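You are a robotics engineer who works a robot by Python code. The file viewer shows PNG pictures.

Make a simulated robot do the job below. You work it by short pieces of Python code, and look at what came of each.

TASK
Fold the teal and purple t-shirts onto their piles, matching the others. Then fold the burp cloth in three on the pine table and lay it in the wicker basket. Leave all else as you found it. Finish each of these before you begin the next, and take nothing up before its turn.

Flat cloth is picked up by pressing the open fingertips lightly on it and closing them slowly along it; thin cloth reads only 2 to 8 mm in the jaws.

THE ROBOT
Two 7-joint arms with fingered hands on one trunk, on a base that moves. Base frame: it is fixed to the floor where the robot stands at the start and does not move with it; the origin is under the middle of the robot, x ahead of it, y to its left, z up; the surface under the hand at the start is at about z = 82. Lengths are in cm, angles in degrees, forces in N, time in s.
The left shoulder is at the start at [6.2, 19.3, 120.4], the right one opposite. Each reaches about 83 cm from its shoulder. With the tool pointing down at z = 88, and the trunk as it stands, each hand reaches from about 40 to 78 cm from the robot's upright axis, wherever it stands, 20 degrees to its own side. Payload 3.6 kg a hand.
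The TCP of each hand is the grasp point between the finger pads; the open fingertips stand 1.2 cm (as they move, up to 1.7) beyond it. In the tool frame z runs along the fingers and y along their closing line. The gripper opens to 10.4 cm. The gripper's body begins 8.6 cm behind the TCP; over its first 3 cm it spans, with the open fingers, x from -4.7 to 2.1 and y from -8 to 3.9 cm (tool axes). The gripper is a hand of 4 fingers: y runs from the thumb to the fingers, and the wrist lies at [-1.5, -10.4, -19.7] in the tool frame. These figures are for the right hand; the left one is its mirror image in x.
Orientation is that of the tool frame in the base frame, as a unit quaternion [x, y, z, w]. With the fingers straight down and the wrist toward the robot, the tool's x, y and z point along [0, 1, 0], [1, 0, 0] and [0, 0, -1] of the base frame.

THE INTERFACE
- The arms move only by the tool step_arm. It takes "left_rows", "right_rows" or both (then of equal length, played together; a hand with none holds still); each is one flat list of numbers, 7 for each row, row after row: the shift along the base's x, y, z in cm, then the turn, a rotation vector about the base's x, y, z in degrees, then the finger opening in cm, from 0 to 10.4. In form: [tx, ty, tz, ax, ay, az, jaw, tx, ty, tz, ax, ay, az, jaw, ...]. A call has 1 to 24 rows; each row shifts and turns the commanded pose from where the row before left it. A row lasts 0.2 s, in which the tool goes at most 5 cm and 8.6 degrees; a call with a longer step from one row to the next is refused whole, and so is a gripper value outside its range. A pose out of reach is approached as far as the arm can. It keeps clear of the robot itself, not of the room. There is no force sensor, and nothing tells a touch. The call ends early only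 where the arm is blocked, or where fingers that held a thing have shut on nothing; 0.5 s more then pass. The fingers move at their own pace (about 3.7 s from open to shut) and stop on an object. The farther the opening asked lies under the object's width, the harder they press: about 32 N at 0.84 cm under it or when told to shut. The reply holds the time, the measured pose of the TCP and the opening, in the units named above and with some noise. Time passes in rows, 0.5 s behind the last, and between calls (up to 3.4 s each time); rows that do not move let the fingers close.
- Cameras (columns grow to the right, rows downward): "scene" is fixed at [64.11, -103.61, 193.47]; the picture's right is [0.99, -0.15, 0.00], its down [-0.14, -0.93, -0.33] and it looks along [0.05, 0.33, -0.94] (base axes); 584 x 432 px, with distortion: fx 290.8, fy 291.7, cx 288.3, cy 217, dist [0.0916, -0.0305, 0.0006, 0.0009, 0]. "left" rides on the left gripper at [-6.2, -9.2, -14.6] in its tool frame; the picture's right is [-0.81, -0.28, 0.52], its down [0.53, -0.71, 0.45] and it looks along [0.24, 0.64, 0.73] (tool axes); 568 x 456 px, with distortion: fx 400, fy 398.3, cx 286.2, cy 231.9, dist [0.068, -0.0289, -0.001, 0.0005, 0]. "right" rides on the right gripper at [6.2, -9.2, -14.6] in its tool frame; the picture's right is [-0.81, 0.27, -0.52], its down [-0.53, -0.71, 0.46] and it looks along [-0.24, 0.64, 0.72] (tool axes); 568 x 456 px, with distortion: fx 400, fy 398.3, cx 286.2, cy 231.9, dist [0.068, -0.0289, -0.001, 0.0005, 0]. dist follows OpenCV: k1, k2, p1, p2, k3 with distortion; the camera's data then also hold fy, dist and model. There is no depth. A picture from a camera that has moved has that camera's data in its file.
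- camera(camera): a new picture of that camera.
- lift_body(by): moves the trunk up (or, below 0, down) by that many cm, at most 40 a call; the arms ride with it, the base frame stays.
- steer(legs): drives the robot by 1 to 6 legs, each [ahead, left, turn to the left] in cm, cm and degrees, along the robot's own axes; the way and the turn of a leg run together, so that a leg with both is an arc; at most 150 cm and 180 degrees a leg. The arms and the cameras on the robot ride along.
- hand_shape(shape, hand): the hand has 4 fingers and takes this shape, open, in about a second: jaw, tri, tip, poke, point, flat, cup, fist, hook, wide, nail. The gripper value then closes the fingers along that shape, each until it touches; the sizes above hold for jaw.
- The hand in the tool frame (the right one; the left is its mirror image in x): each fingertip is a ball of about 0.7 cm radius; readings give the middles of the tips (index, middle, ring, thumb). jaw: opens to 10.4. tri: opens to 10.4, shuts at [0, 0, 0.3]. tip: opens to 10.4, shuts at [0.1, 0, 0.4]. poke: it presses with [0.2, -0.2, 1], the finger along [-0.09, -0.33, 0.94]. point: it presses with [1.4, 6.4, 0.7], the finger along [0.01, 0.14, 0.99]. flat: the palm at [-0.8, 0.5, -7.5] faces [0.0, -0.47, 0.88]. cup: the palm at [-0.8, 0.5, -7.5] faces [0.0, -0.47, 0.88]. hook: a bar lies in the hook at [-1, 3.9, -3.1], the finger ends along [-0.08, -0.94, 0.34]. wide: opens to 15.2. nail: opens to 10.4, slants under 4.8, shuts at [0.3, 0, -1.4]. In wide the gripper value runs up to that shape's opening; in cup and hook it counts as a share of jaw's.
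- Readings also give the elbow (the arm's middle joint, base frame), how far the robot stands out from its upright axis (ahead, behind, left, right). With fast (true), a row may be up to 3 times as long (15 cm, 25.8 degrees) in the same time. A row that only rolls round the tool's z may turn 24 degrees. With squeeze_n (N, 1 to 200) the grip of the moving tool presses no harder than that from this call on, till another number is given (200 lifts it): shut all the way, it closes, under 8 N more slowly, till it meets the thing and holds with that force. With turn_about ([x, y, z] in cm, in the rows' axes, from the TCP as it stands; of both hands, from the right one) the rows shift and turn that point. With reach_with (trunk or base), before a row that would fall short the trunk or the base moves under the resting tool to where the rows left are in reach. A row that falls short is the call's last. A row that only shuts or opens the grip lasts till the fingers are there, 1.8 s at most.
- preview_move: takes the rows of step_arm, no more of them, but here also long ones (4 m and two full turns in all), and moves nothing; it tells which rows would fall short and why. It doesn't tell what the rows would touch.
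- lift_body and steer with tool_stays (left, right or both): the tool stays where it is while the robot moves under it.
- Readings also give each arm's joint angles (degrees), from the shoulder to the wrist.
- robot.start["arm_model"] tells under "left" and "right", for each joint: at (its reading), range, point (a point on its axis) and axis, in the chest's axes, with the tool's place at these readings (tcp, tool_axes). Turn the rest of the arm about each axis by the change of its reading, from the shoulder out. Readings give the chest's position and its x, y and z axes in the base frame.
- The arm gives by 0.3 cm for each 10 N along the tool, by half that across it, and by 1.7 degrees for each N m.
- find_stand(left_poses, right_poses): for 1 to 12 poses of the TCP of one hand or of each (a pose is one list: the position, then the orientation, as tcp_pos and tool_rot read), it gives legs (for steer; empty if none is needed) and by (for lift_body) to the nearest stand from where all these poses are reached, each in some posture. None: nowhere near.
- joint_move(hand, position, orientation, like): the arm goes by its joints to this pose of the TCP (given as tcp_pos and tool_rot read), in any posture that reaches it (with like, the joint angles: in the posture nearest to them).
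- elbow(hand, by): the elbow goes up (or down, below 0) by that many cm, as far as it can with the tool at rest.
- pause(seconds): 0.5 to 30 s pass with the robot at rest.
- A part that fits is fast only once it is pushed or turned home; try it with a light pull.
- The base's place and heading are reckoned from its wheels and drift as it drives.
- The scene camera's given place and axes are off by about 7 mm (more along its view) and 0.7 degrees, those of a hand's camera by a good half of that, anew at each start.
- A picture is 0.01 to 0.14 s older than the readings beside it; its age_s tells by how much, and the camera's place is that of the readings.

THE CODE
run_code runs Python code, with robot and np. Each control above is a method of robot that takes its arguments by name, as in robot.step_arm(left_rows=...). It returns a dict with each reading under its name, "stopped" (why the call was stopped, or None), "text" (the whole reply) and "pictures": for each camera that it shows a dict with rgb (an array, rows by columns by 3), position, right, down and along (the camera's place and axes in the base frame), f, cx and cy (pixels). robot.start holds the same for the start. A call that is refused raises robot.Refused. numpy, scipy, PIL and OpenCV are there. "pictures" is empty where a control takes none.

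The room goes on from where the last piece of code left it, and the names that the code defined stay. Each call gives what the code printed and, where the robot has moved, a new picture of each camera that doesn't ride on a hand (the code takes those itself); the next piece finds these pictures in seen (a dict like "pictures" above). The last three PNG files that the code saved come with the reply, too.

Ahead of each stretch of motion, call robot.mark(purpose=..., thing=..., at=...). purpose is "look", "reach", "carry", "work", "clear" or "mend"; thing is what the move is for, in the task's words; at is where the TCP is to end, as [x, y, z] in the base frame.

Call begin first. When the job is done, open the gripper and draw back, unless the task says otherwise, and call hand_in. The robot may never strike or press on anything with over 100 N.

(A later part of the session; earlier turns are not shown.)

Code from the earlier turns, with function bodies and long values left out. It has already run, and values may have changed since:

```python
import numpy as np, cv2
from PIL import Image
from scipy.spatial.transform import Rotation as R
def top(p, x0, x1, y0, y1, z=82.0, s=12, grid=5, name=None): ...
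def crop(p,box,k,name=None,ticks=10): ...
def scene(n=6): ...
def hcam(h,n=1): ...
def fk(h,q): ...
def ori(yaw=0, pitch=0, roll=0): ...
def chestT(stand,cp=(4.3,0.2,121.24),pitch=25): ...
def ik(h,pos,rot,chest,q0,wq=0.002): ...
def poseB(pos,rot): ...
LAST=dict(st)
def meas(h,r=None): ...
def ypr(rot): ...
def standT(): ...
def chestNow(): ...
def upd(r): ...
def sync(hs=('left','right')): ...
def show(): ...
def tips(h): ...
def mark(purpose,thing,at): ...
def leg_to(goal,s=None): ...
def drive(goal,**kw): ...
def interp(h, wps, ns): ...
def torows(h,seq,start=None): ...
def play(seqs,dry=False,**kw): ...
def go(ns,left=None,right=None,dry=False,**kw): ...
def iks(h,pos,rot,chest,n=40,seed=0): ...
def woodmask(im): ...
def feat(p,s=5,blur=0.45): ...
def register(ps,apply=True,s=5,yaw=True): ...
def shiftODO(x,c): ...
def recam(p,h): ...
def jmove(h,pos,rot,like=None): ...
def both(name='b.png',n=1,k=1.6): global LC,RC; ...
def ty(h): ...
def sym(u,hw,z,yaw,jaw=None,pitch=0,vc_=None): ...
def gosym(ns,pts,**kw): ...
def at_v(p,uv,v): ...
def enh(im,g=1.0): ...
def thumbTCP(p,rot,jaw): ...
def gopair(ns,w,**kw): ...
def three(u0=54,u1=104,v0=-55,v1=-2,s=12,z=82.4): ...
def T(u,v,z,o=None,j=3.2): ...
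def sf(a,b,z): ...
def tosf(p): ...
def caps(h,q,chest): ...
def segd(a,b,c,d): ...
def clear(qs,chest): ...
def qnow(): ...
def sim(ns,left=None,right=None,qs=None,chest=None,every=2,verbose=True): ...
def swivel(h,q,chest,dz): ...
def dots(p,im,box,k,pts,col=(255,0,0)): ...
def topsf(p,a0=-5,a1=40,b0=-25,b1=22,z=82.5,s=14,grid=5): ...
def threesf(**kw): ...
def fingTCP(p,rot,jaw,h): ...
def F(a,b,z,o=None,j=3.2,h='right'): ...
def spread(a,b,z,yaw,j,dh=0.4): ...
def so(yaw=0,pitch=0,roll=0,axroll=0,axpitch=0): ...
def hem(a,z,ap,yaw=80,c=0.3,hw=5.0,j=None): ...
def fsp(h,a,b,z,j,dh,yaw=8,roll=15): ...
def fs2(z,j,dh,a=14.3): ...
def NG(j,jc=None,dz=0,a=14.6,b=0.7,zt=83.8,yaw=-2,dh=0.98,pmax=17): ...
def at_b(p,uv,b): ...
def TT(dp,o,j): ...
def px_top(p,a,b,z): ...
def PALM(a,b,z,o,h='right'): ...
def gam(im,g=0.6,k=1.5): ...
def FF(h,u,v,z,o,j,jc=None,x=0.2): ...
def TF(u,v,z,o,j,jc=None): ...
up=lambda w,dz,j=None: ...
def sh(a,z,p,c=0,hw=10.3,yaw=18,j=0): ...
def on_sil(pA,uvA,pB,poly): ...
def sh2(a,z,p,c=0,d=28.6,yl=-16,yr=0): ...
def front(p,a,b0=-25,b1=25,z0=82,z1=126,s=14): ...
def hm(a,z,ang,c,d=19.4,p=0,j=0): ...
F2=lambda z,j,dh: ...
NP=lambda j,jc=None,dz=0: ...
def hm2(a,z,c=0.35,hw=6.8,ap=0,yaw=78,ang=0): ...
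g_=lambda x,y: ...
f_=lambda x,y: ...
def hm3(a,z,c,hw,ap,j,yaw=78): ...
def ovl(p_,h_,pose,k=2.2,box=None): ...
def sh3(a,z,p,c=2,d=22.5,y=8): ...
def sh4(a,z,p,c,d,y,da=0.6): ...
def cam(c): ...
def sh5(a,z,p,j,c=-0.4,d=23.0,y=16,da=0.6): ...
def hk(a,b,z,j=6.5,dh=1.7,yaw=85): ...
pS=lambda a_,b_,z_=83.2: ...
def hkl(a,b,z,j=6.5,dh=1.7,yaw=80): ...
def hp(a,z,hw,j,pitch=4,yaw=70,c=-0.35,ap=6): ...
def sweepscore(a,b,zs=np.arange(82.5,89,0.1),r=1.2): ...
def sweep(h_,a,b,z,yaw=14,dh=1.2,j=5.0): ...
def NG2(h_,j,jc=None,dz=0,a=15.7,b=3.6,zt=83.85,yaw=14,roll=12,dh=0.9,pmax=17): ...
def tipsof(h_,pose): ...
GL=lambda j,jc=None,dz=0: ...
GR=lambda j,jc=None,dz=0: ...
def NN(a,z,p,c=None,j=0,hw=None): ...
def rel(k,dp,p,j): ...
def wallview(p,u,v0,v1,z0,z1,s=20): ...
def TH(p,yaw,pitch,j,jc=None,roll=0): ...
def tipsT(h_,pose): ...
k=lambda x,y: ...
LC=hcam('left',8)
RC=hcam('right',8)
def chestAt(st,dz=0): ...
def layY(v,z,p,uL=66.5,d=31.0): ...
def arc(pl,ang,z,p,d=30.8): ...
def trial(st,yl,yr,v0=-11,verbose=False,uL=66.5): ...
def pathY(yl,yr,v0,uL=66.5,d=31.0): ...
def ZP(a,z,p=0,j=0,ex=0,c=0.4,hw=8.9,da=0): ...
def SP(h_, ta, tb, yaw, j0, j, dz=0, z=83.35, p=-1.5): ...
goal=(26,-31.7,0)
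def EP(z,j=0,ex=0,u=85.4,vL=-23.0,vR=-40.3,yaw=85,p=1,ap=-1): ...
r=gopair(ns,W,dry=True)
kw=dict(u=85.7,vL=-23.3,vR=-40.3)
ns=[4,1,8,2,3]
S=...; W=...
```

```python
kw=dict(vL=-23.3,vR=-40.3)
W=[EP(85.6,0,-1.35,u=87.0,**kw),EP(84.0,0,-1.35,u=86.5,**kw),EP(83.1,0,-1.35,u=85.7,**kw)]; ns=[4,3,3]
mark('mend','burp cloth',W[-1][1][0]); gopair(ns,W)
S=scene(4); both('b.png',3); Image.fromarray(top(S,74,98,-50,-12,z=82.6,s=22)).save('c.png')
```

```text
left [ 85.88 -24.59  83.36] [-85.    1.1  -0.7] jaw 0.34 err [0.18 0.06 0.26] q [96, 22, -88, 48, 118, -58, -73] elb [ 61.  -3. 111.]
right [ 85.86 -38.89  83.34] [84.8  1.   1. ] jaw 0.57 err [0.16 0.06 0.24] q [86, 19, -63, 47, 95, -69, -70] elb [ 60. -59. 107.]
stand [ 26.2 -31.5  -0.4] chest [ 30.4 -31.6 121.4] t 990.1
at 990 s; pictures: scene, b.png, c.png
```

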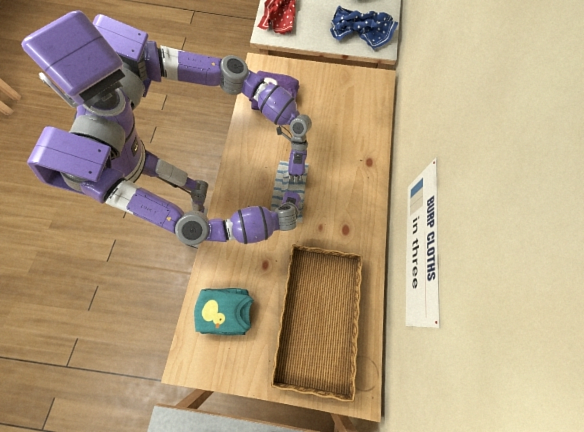

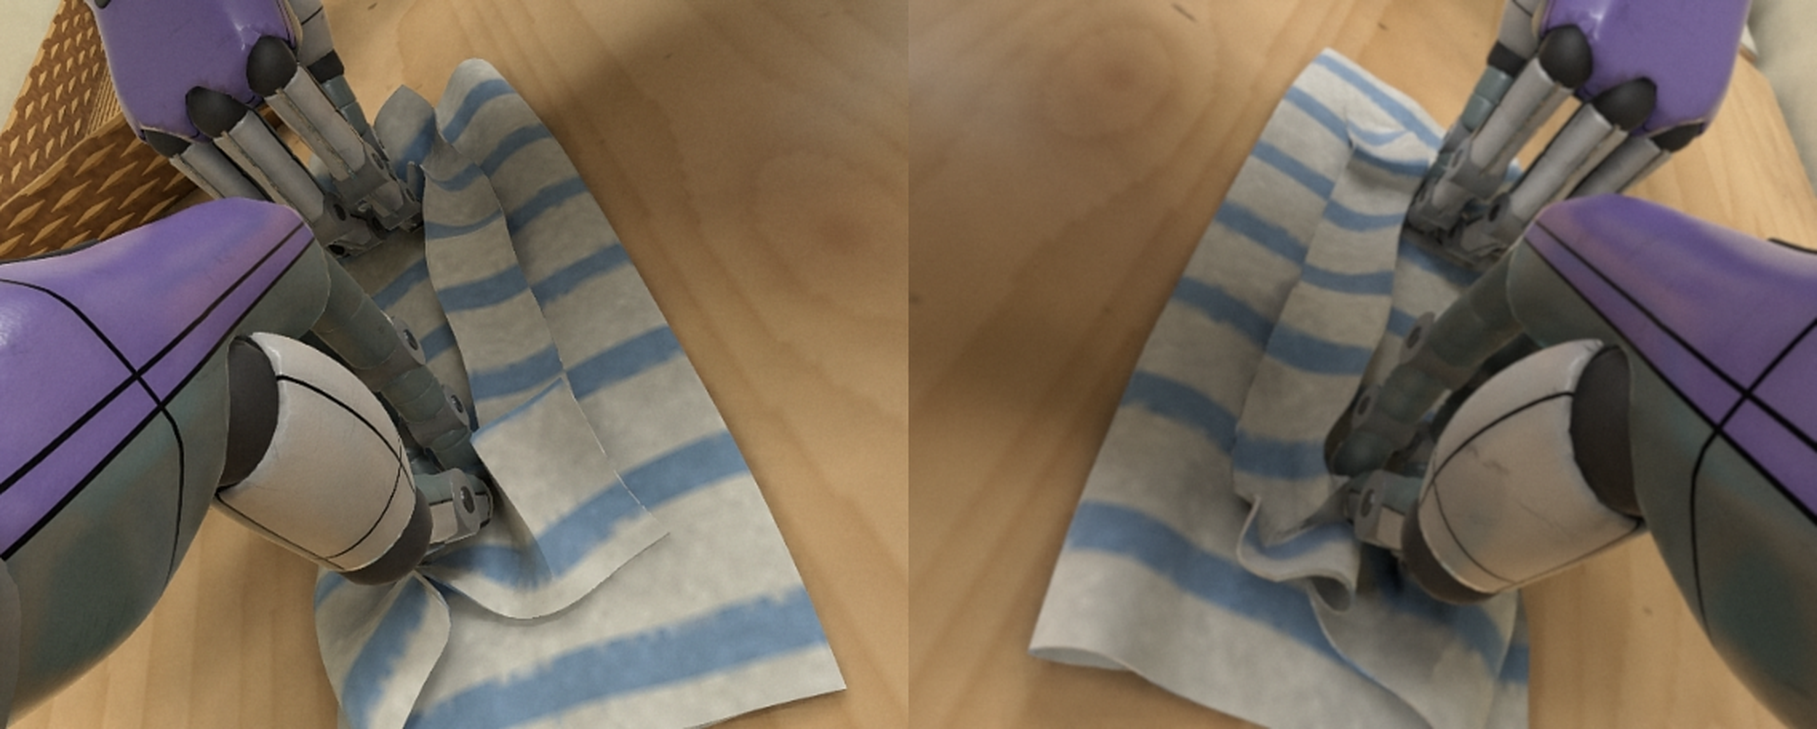

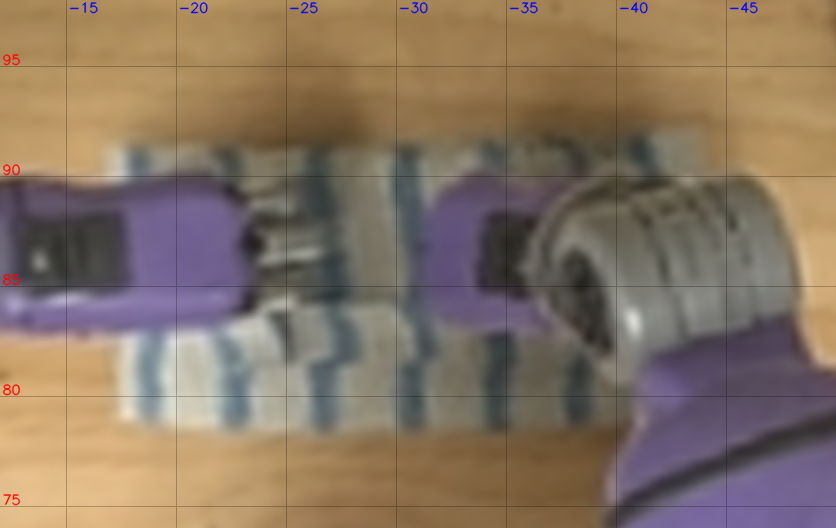

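```python
kw=dict(vL=-23.3,vR=-40.3,u=85.7)
W=[EP(83.1,4.2,0.35,**kw),EP(83.1,4.2,0.45,**kw),EP(86,4.2,0.6,**kw),EP(90,4.2,1.2,**kw)]; ns=[9,2,3,3]
mark('mend','burp cloth',W[-1][1][0]); gopair(ns,W)
S=scene(4); both('b.png',3); Image.fromarray(np.hstack([top(p_,74,98,-50,-12,z=82.6,s=16) for p_ in (LC,RC,S)])).save('c.png')
```

```text
left [ 85.77 -22.04  90.  ] [-85.1   0.9  -0.8] jaw 3.98 err [ 0.07  0.06 -0.  ] q [103, 29, -89, 58, 119, -62, -67] elb [ 61.   0. 115.]
right [ 85.7  -41.47  89.98] [84.8  0.9  1.2] jaw 3.93 err [-0.    0.03 -0.02] q [91, 26, -62, 57, 97, -74, -64] elb [ 59. -62. 110.]
stand [ 26.2 -31.5  -0.4] chest [ 30.5 -31.6 121.4] t 994.7
at 995 s; pictures: scene, b.png, c.png
```

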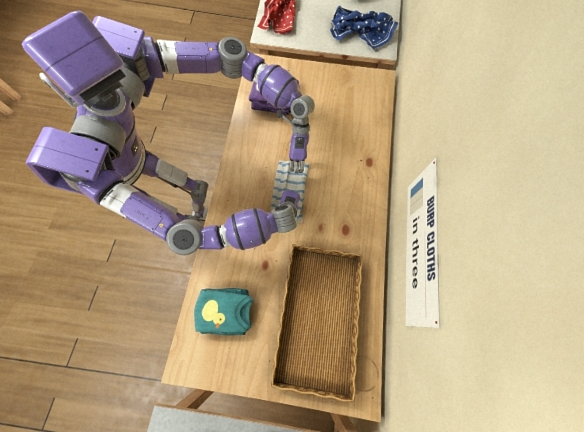

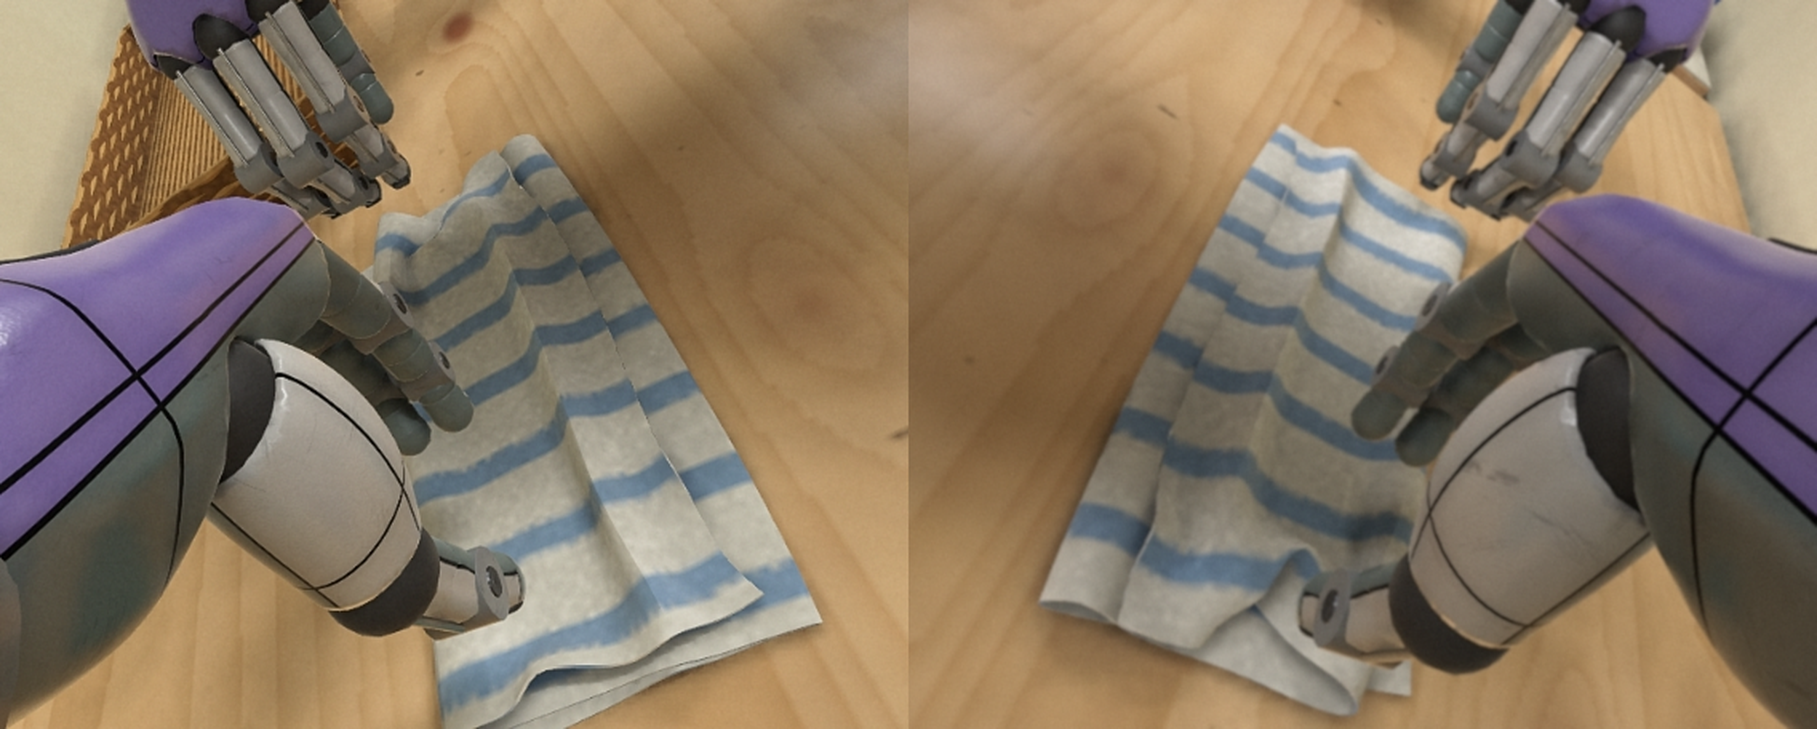

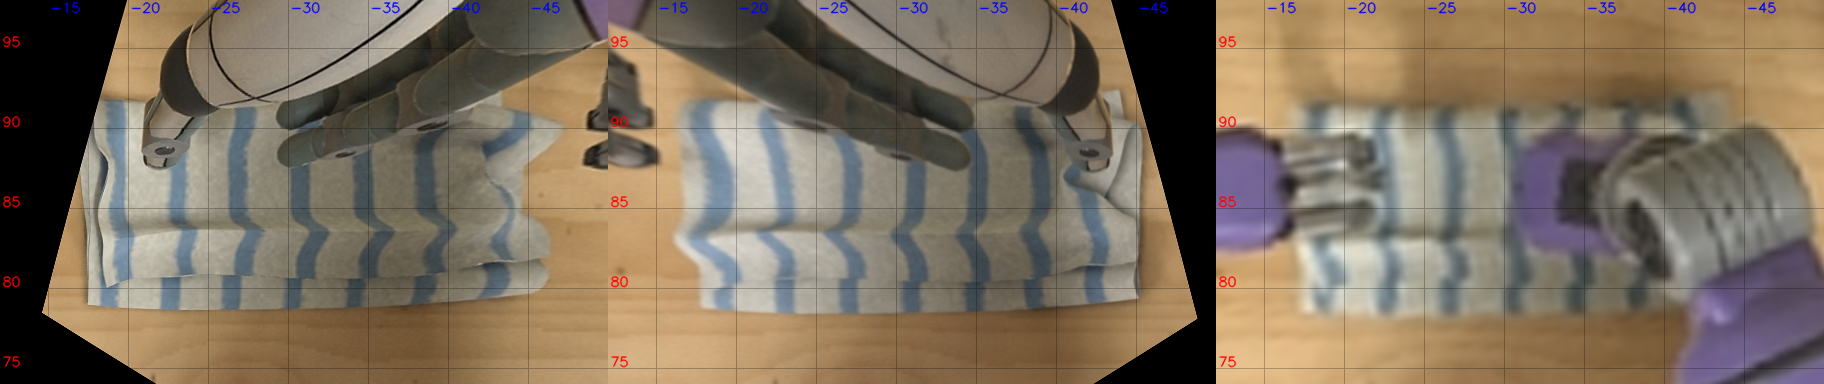

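```python
def NP(h_,j,dz=0,j0=3.8,z=83.0,p=0.5,jc=None):
    tu,tv,yaw={'left':(79.35,-21.9,-8),'right':(79.75,-40.4,8)}[h_]
    o=ori(yaw,p); y=o.apply([0,1,0]); y[2]=0; y/=np.linalg.norm(y)
    return (np.array([tu,tv,z+dz])+y*(j0/2+0.72)-y*(j-j0)/2,o,j if jc is None else jc)
NPP=lambda *a_,**k_:(NP('left',*a_,**k_),NP('right',*a_,**k_))
W=[NPP(3.8,4)]; ns=[10]
sim(ns+[4],left=[x[0] for x in W+[NPP(3.8)]],right=[x[1] for x in W+[NPP(3.8)]],every=3); r=gopair(ns+[4],W+[NPP(3.8)],dry=True)
if 'every row is in reach' in r['text']:
    mark('reach','burp cloth',NP('right',0.9)[0]); gopair(ns,W); both('b.png',3)
    Image.fromarray(np.hstack([ovl(LC,'left',NP('left',3.8),k=2.6,box=(240,120,568,456)),ovl(RC,'right',NP('right',3.8),k=2.6,box=(0,120,328,456))])).save('a.png')
    Image.fromarray(np.hstack([top(p_,74,98,-50,-12,z=82.5,s=22) for p_ in (LC,RC)])).save('c.png')
    print(tipsT('left',NP('left',3.8)),tipsT('right',NP('right',3.8)))
```

```text
1:9.6 fing-fing e0.0 low95palm | 4:10.6 fing-fing e0.0 low95palm | 7:10.0 cam-cam e0.0 low93palm | 10:3.7 cam-cam e0.0 low92palm | 13:3.7 cam-cam e0.0 low88palm
{'left': [89, 38, -89, 98, 33, -60, 67], 'right': [69, 30, -59, 96, 25, -70, 48]}
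left rows 14 max step 1.21 7.7
right rows 14 max step 1.21 7.7
every row is in reach
left fingertips at the last pose, as now bent (base frame): [[74.3, -47.0, 82.6], [75.1, -45.5, 82.6], [75.8, -43.9, 83.0], [69.5, -44.0, 82.6]]
right fingertips at the last pose, as now bent (base frame): [[70.1, -62.3, 82.6], [69.8, -64.0, 82.6], [69.5, -65.7, 83.0], [64.4, -62.0, 82.6]]
left [ 82.08 -22.14  86.94] [-8.   0.8 -0.1] jaw 3.74 err [ 0.13  0.12 -0.06] q [108, 38, -106, 102, 41, -56, 77] elb [ 58.   5. 116.]
right [ 82.45 -40.05  86.98] [ 7.9  0.7 -0.1] jaw 3.8 err [ 0.1  -0.01 -0.02] q [79, 34, -68, 100, 32, -72, 55] elb [ 55. -66. 106.]
stand [ 26.2 -31.5  -0.4] chest [ 30.5 -31.6 121.4] t 997.1
[[84.4, -23.2, 82.7], [84.7, -21.5, 82.7], [85.0, -19.9, 83.0], [79.4, -21.9, 82.7]] [[84.8, -39.1, 82.7], [85.1, -40.8, 82.7], [85.4, -42.4, 83.0], [79.8, -40.4, 82.7]]
at 997 s; pictures: scene, b.png, a.png, c.png
```

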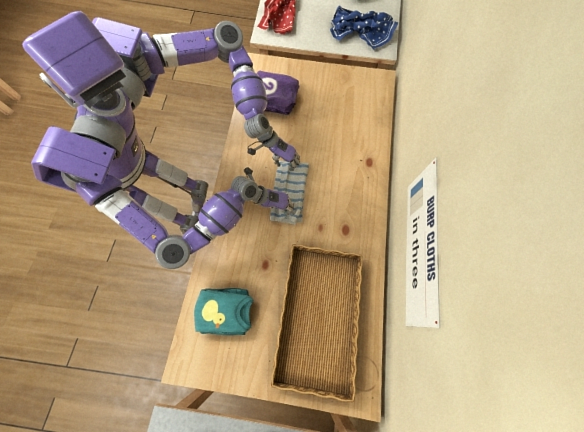

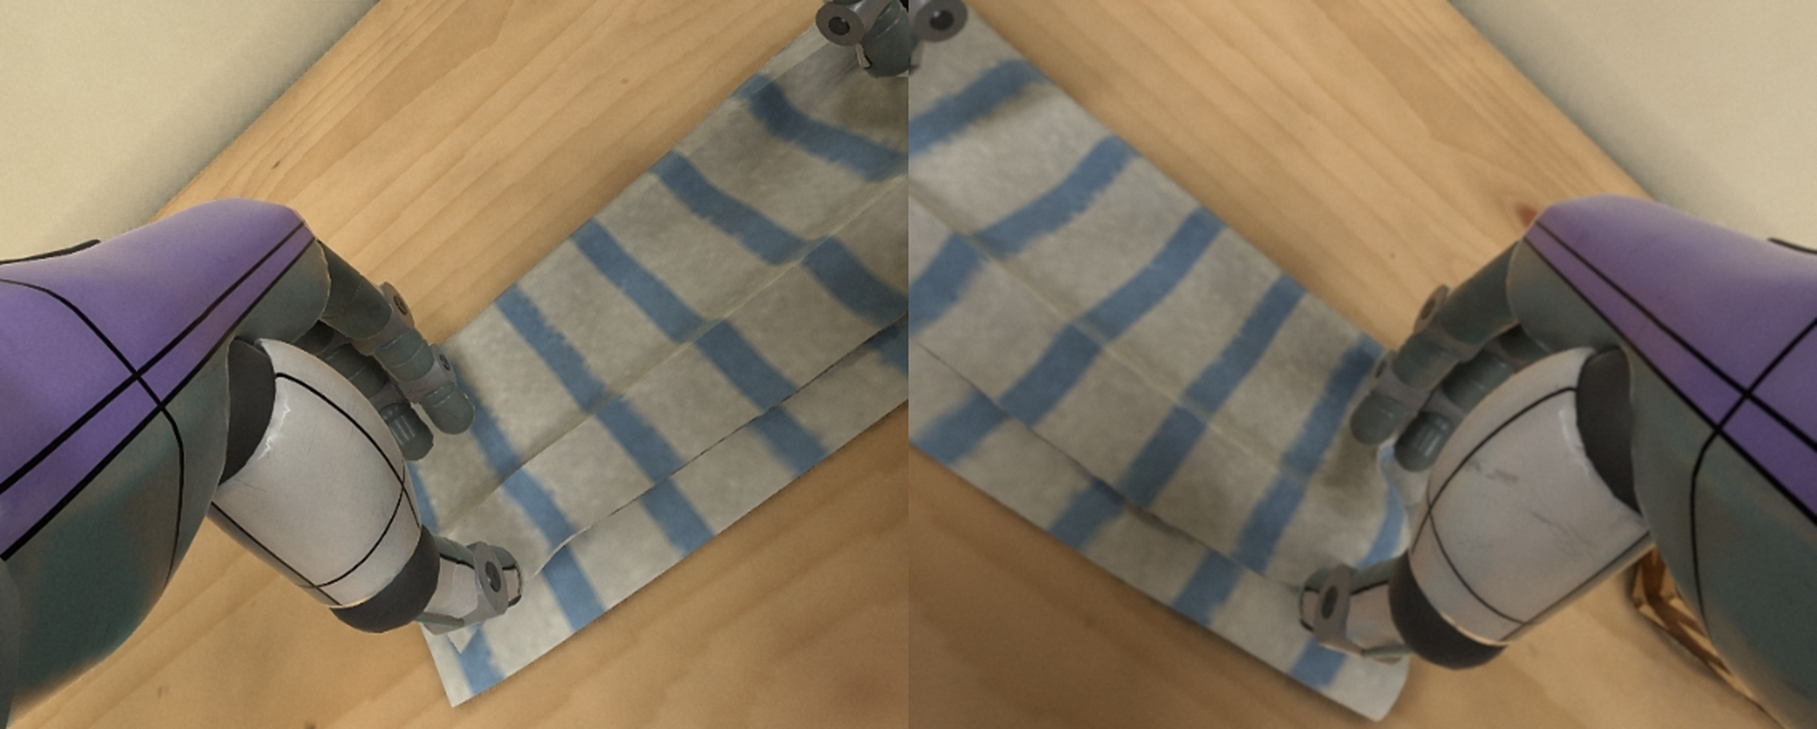

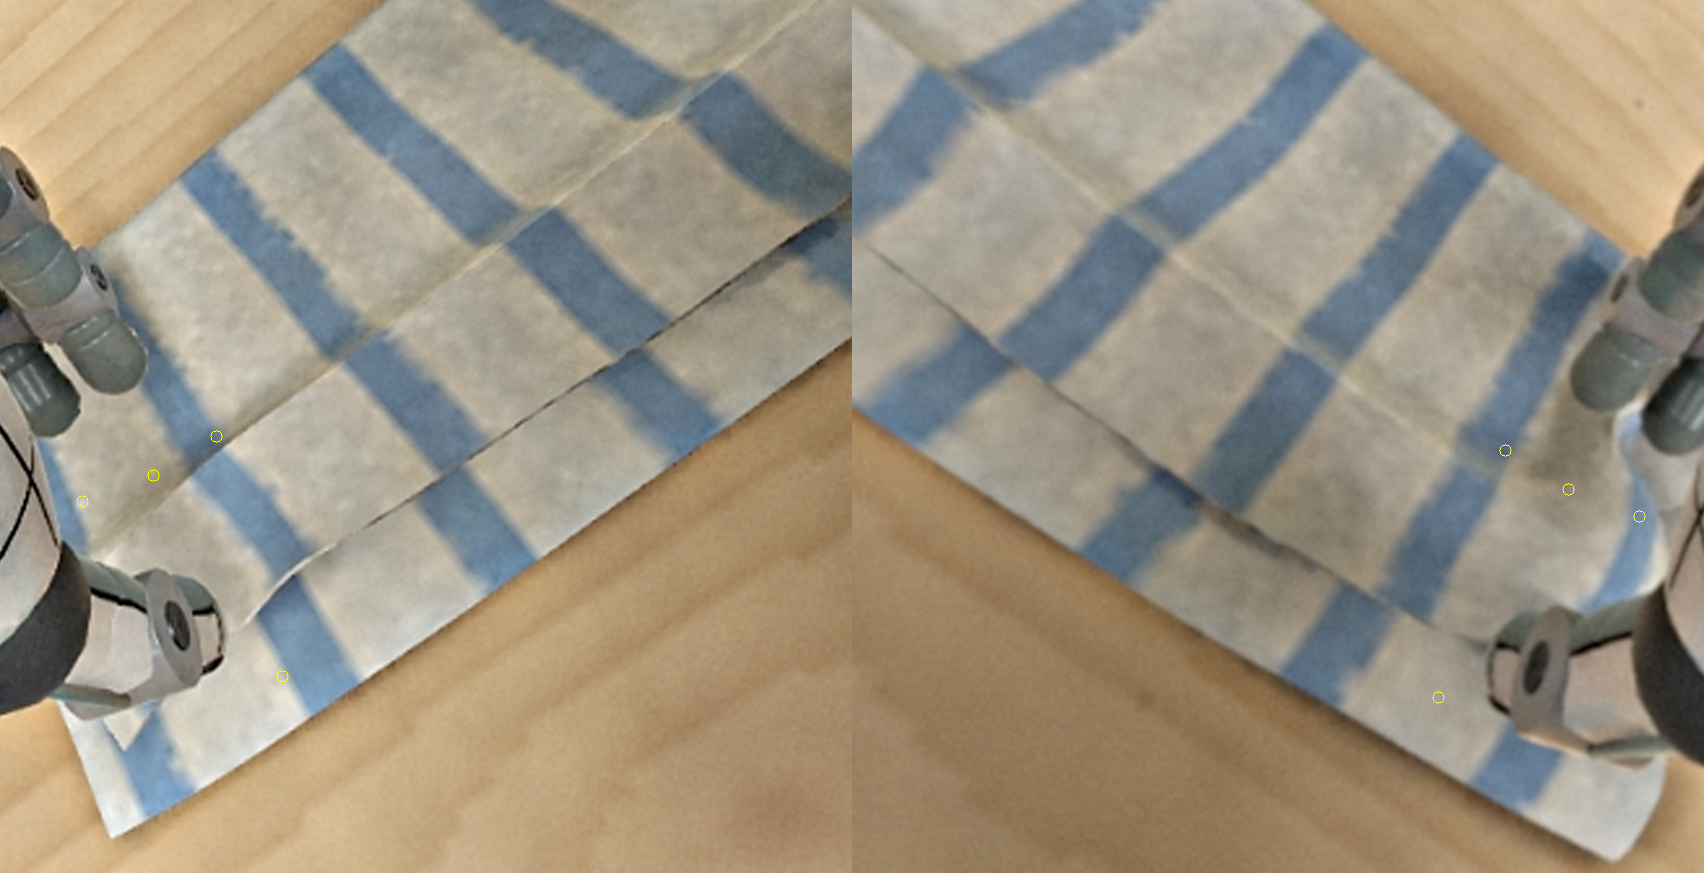

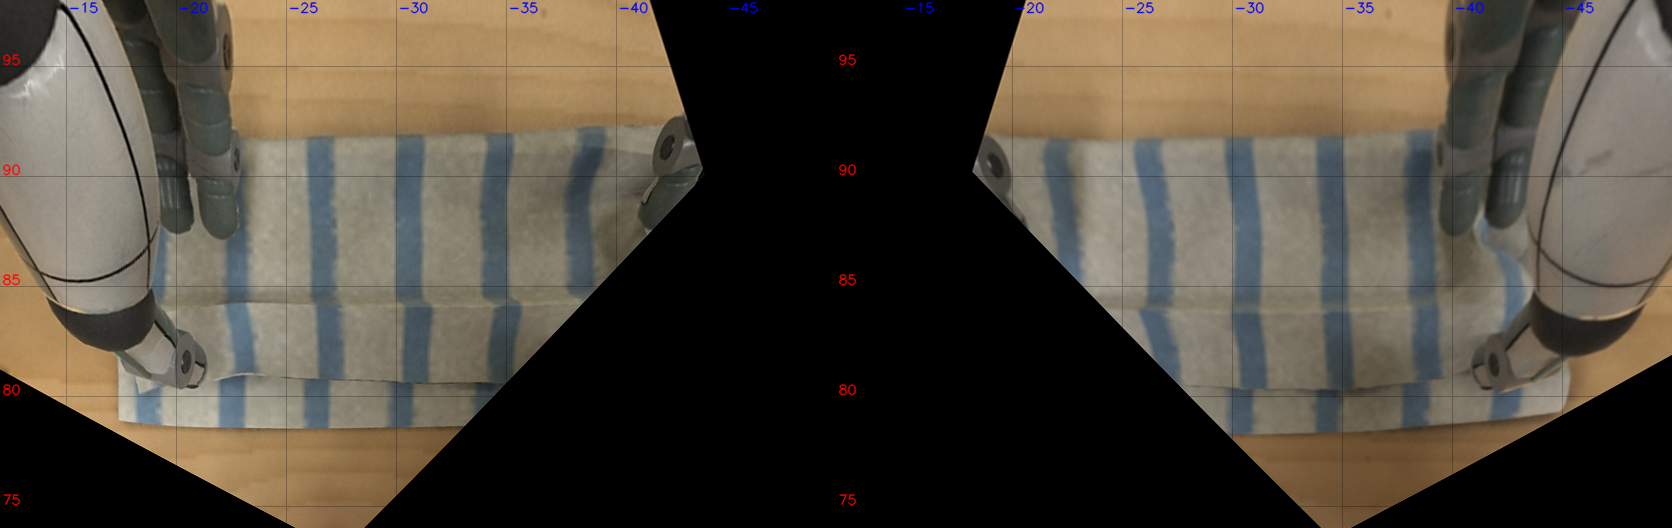

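```python
W=[NPP(3.8),NPP(3.8),NPP(0.9,jc=0.6),NPP(0.9,jc=0),NPP(0.9,jc=0)]; ns=[4,1,8,2,3]
mark('reach','burp cloth',W[-1][1][0]); gopair(ns,W,squeeze_n=20)
print(np.round(LAST['left_fingertips'],2),np.round(LAST['right_fingertips'],2))
S=scene(4); both('b.png',3); Image.fromarray(np.hstack([top(p_,74,98,-50,-12,z=82.6,s=16) for p_ in (LC,RC,S)])).save('c.png')
```

```text
left [ 83.41 -22.47  83.34] [-8.2  0.6  0. ] jaw 0.92 err [ 0.03 -0.01  0.34] q [104, 35, -107, 95, 38, -52, 77] elb [ 59.   3. 114.]
right [ 83.78 -39.77  83.36] [ 8.1  0.8 -0.1] jaw 0.53 err [0.   0.07 0.36] q [77, 32, -69, 93, 29, -66, 53] elb [ 55. -65. 104.]
stand [ 26.2 -31.5  -0.4] chest [ 30.4 -31.6 121.4] t 1001.8
[[-0.47  1.08  0.48]
 [ 1.16  1.02  0.29]
 [ 2.84  0.68  0.08]
 [-0.09 -0.54  0.08]] [[ 0.61  1.11  0.4 ]
 [-1.02  0.67  0.18]
 [-2.71  0.49  0.02]
 [ 0.2  -0.25  0.  ]]
at 1002 s; pictures: scene, b.png, c.png
```

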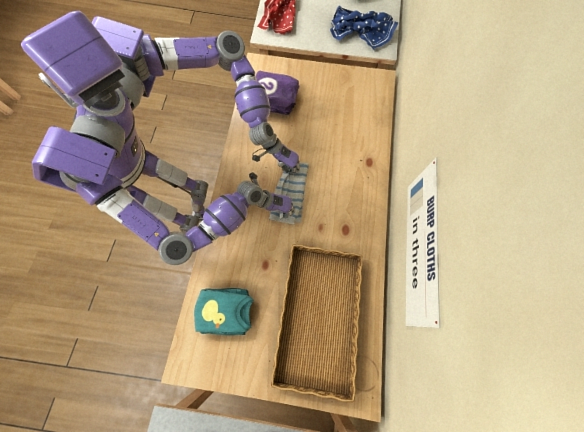

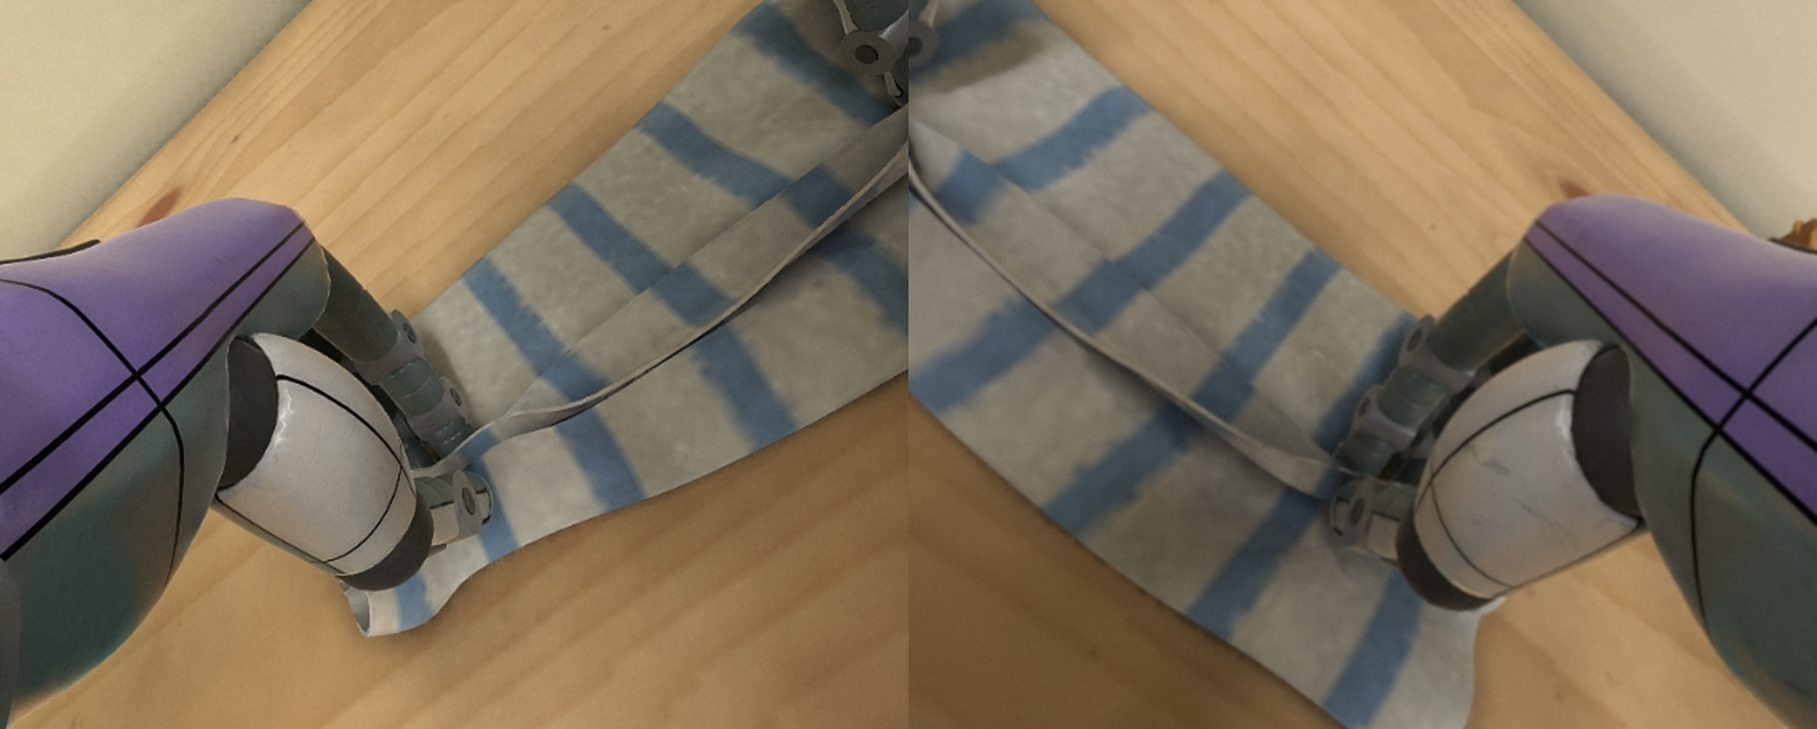

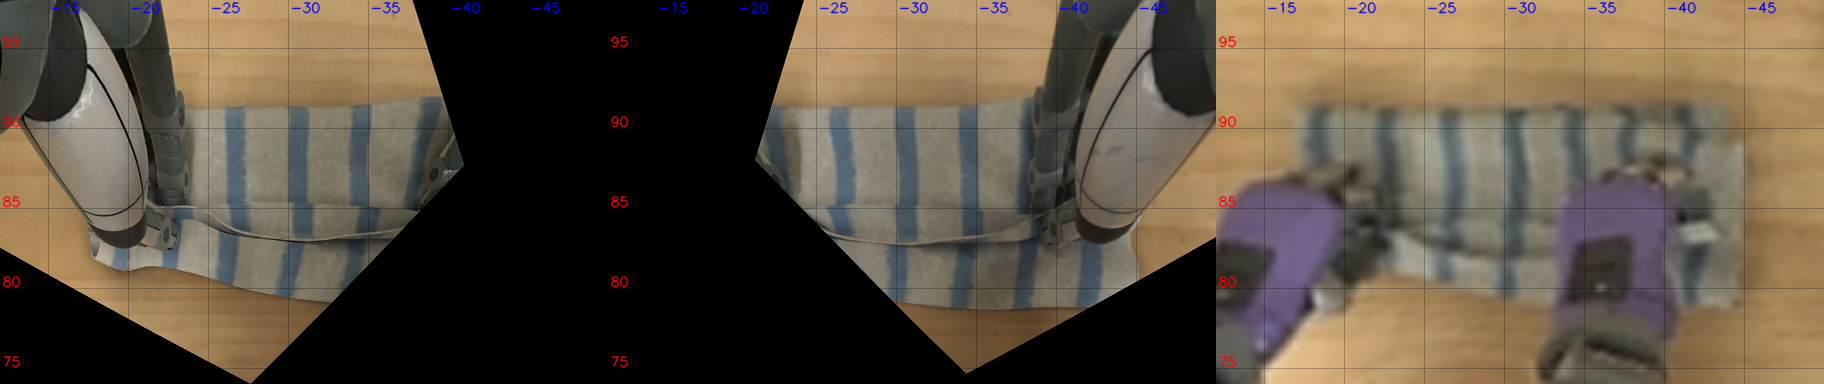

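```python
fR=tips('right')[:2].mean(0); print(fR)
def RP(j,dh,zf=82.88,jc=None):
    zt=np.interp(j,[0.5,0.9,2,3.8],[0,0.08,0.2,0.3]); p=np.degrees(np.arcsin((dh+0.4-zt)/(j+1.38))); o=ori(8,min(p,12))
    return (np.array([fR[0],fR[1],zf])-o.apply([-0.25,j/2+0.68,0.4]),o,j if jc is None else jc)
Rw=[RP(1.5,-0.6,83.05),RP(4.3,-0.8,83.05),RP(4.3,0.25),RP(4.3,0.25),RP(2.2,0.25),RP(1.0,0.22,jc=0.6),RP(1.0,0.22,jc=0),RP(1.0,0.22,jc=0)]; ns=[3,6,3,1,6,4,2,3]
for w_ in Rw[1:6]: print(np.round(w_[0],2),np.round(ypr(w_[1]),1),tipsT('right',w_))
r=go(ns,right=Rw,dry=True)
if 'every row is in reach' in r['text']:
    mark('mend','burp cloth',Rw[-1][0]); go(ns,right=Rw,squeeze_n=20)
    print(np.round(LAST['left_fingertips'],2),np.round(LAST['right_fingertips'],2))
    S=scene(4); both('b.png',3); Image.fromarray(np.hstack([top(p_,74,98,-50,-12,z=82.6,s=16) for p_ in (LC,RC,S)])).save('c.png')
```

```text
[ 84.69655612 -39.84418656  83.08311861]
[ 81.93 -39.98  83.8 ] [ 8.  -7.1  0. ] [[84.6, -39.0, 83.1], [84.8, -40.7, 83.1], [85.2, -42.3, 83.4], [79.1, -40.4, 83.8]]
[ 81.84 -39.99  83.1 ] [8.  3.5 0. ] [[84.6, -39.0, 82.9], [84.8, -40.7, 82.9], [85.1, -42.3, 83.3], [79.0, -40.4, 82.6]]
[ 81.84 -39.99  83.1 ] [8.  3.5 0. ] [[84.6, -39.0, 82.9], [84.8, -40.7, 82.9], [85.1, -42.3, 83.3], [79.0, -40.4, 82.6]]
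[ 82.86 -39.85  83.06] [ 8.  7. -0.] [[84.6, -39.0, 82.9], [84.8, -40.7, 82.9], [85.1, -42.3, 83.3], [81.1, -40.1, 82.5]]
[ 83.44 -39.77  83.03] [ 8. 12. -0.] [[84.4, -39.0, 82.9], [84.6, -40.7, 82.9], [84.9, -42.3, 83.3], [82.5, -39.9, 82.5]]
right rows 28 max step 0.33 3.5
every row is in reach
right fingertips at the last pose, as now bent (base frame): [[69.5, -62.2, 82.8], [68.8, -63.8, 82.9], [68.3, -65.3, 83.1], [68.0, -62.3, 82.9]]
left [ 83.45 -22.48  83.34] [-8.2  0.6  0. ] jaw 0.91 err [ 0.07 -0.01  0.34] q [104, 35, -107, 95, 38, -52, 77] elb [ 59.   3. 114.]
right [ 83.31 -39.69  83.22] [ 8.2 12.2  0.3] jaw 1.1 err [-0.13  0.07  0.19] q [71, 35, -69, 100, 12, -60, 62] elb [ 52. -67. 102.]
stand [ 26.2 -31.5  -0.4] chest [ 30.4 -31.6 121.3] t 1008.7
[[-0.47  1.08  0.48]
 [ 1.16  1.02  0.29]
 [ 2.84  0.68  0.08]
 [-0.09 -0.54  0.08]] [[ 0.47  1.31  0.39]
 [-1.11  1.2   0.25]
 [-2.8   0.94  0.  ]
 [ 0.19 -0.35  0.04]]
at 1009 s; pictures: scene, b.png, c.png
```

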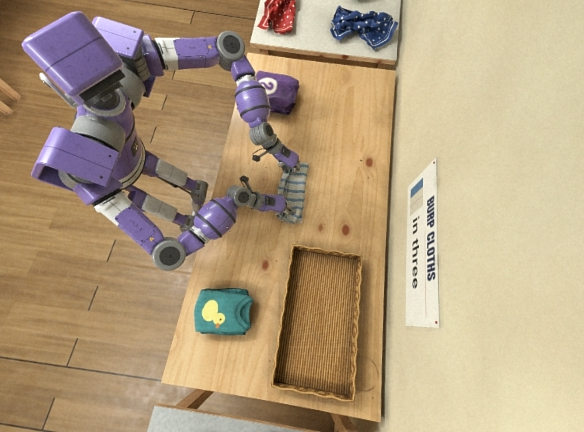

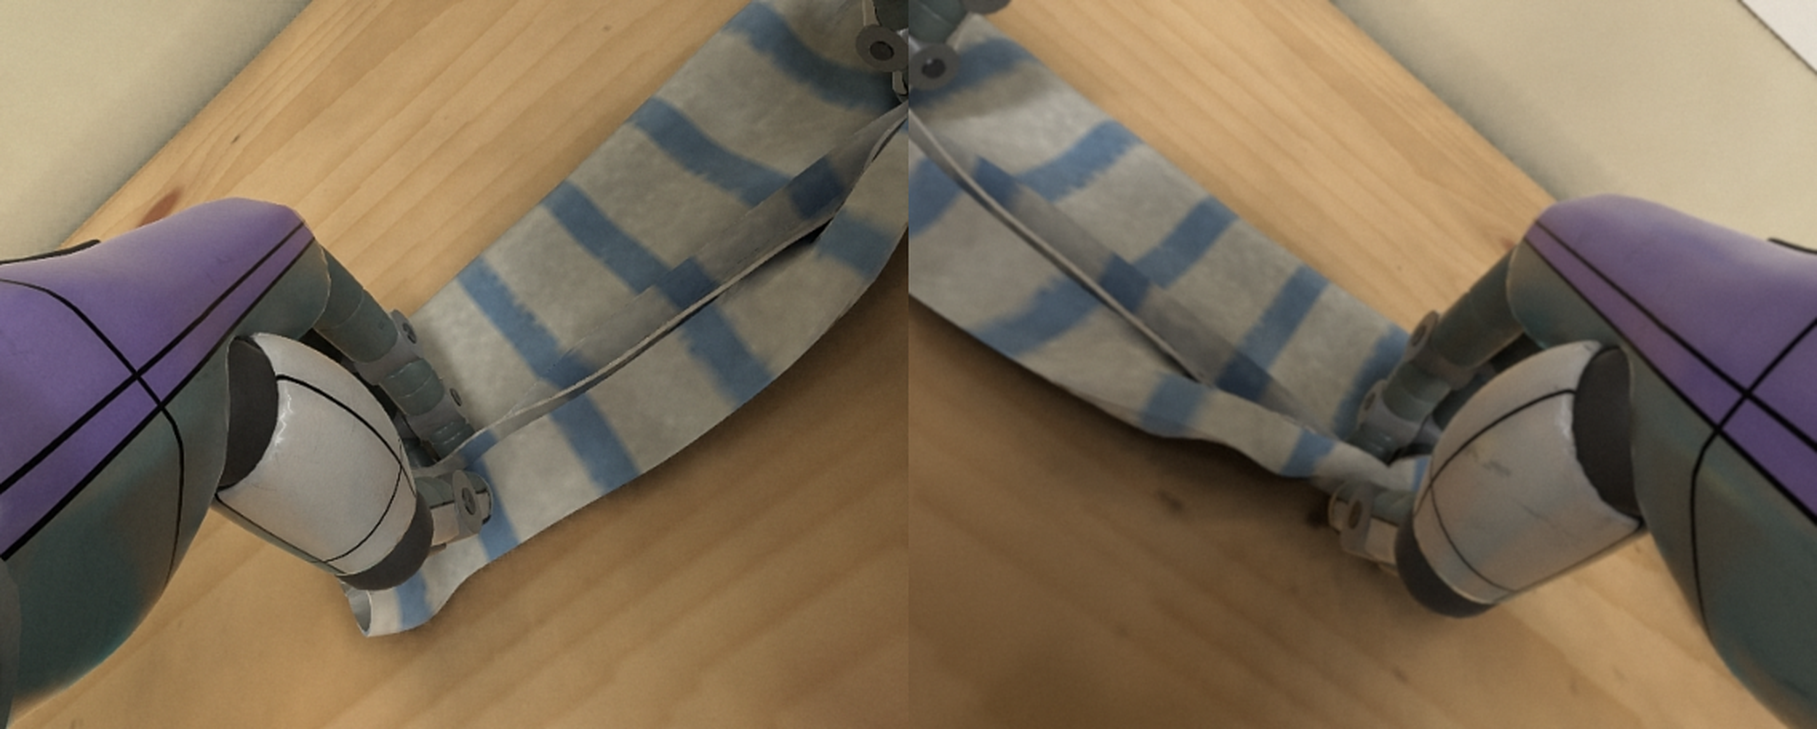

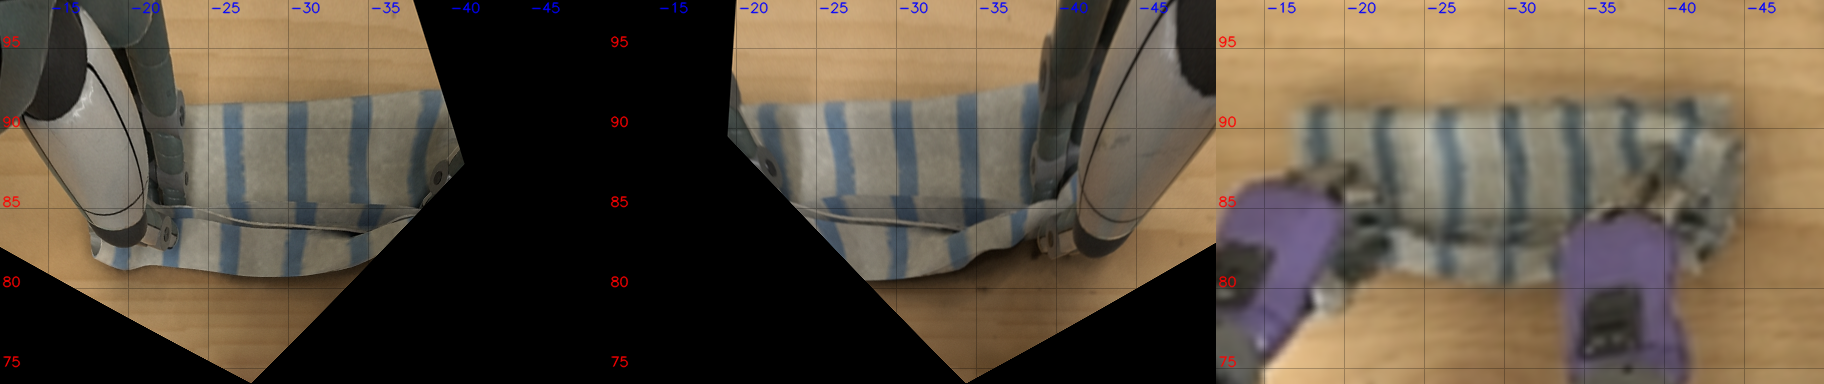

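```python
def CP(u,z,p=6,j=0,c=-31.1,hw=8.75,dp=0): return (np.array([u,c+hw,z]),ori(-8,p),j),(np.array([u,c-hw,z]),ori(8,p+dp),j)
W=[CP(85,87,3,dp=7),CP(89,95,6,dp=2),CP(92,102,8)]; ns=[4,5,4]
sim(ns,left=[x[0] for x in W],right=[x[1] for x in W],every=4); r=gopair(ns,W,dry=True)
if 'every row is in reach' in r['text']:
    mark('carry','burp cloth',(101.5,-84.7,84)); gopair(ns,W)
    print(np.round(LAST['left_fingertips'],2),np.round(LAST['right_fingertips'],2))
    S=scene(4); both('b.png',3); Image.fromarray(crop(S,(270,120,350,230),8)).save('c.png')
```

```text
0:4.4 cam-cam e0.0 low89palm | 4:4.1 cam-cam e0.0 low94palm | 8:3.9 cam-cam e0.0 low100palm | 12:3.9 cam-cam e0.0 low107upper
{'left': [121, 33, -100, 87, 57, -55, 60], 'right': [96, 28, -61, 87, 41, -74, 43]}
left rows 13 max step 1.95 0.6
right rows 13 max step 1.95 0.5
every row is in reach
left fingertips at the last pose, as now bent (base frame): [[82.5, -49.3, 101.7], [83.1, -47.8, 101.8], [83.5, -46.1, 101.9], [81.2, -48.2, 101.8]]
right fingertips at the last pose, as now bent (base frame): [[77.8, -64.9, 101.7], [77.5, -66.5, 101.9], [76.9, -68.1, 102.1], [76.1, -64.9, 101.9]]
left [ 92.07 -22.34 101.9 ] [-8.1  7.8 -0.1] jaw 0.55 err [ 0.07  0.01 -0.1 ] q [122, 33, -102, 87, 58, -54, 60] elb [ 60.   2. 123.]
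right [ 92.04 -39.87 101.91] [7.9 7.8 0.2] jaw 1.07 err [ 0.04 -0.02 -0.09] q [96, 28, -63, 87, 41, -73, 44] elb [ 60. -63. 113.]
stand [ 26.2 -31.5  -0.4] chest [ 30.5 -31.6 121.4] t 1011.8
[[-0.57  1.2   0.32]
 [ 1.09  1.01  0.38]
 [ 2.88  0.67 -0.01]
 [-0.15 -0.39  0.14]] [[ 0.47  1.31  0.39]
 [-1.11  1.2   0.25]
 [-2.8   0.94  0.  ]
 [ 0.19 -0.35  0.04]]
at 1012 s; pictures: scene, b.png, c.png
```

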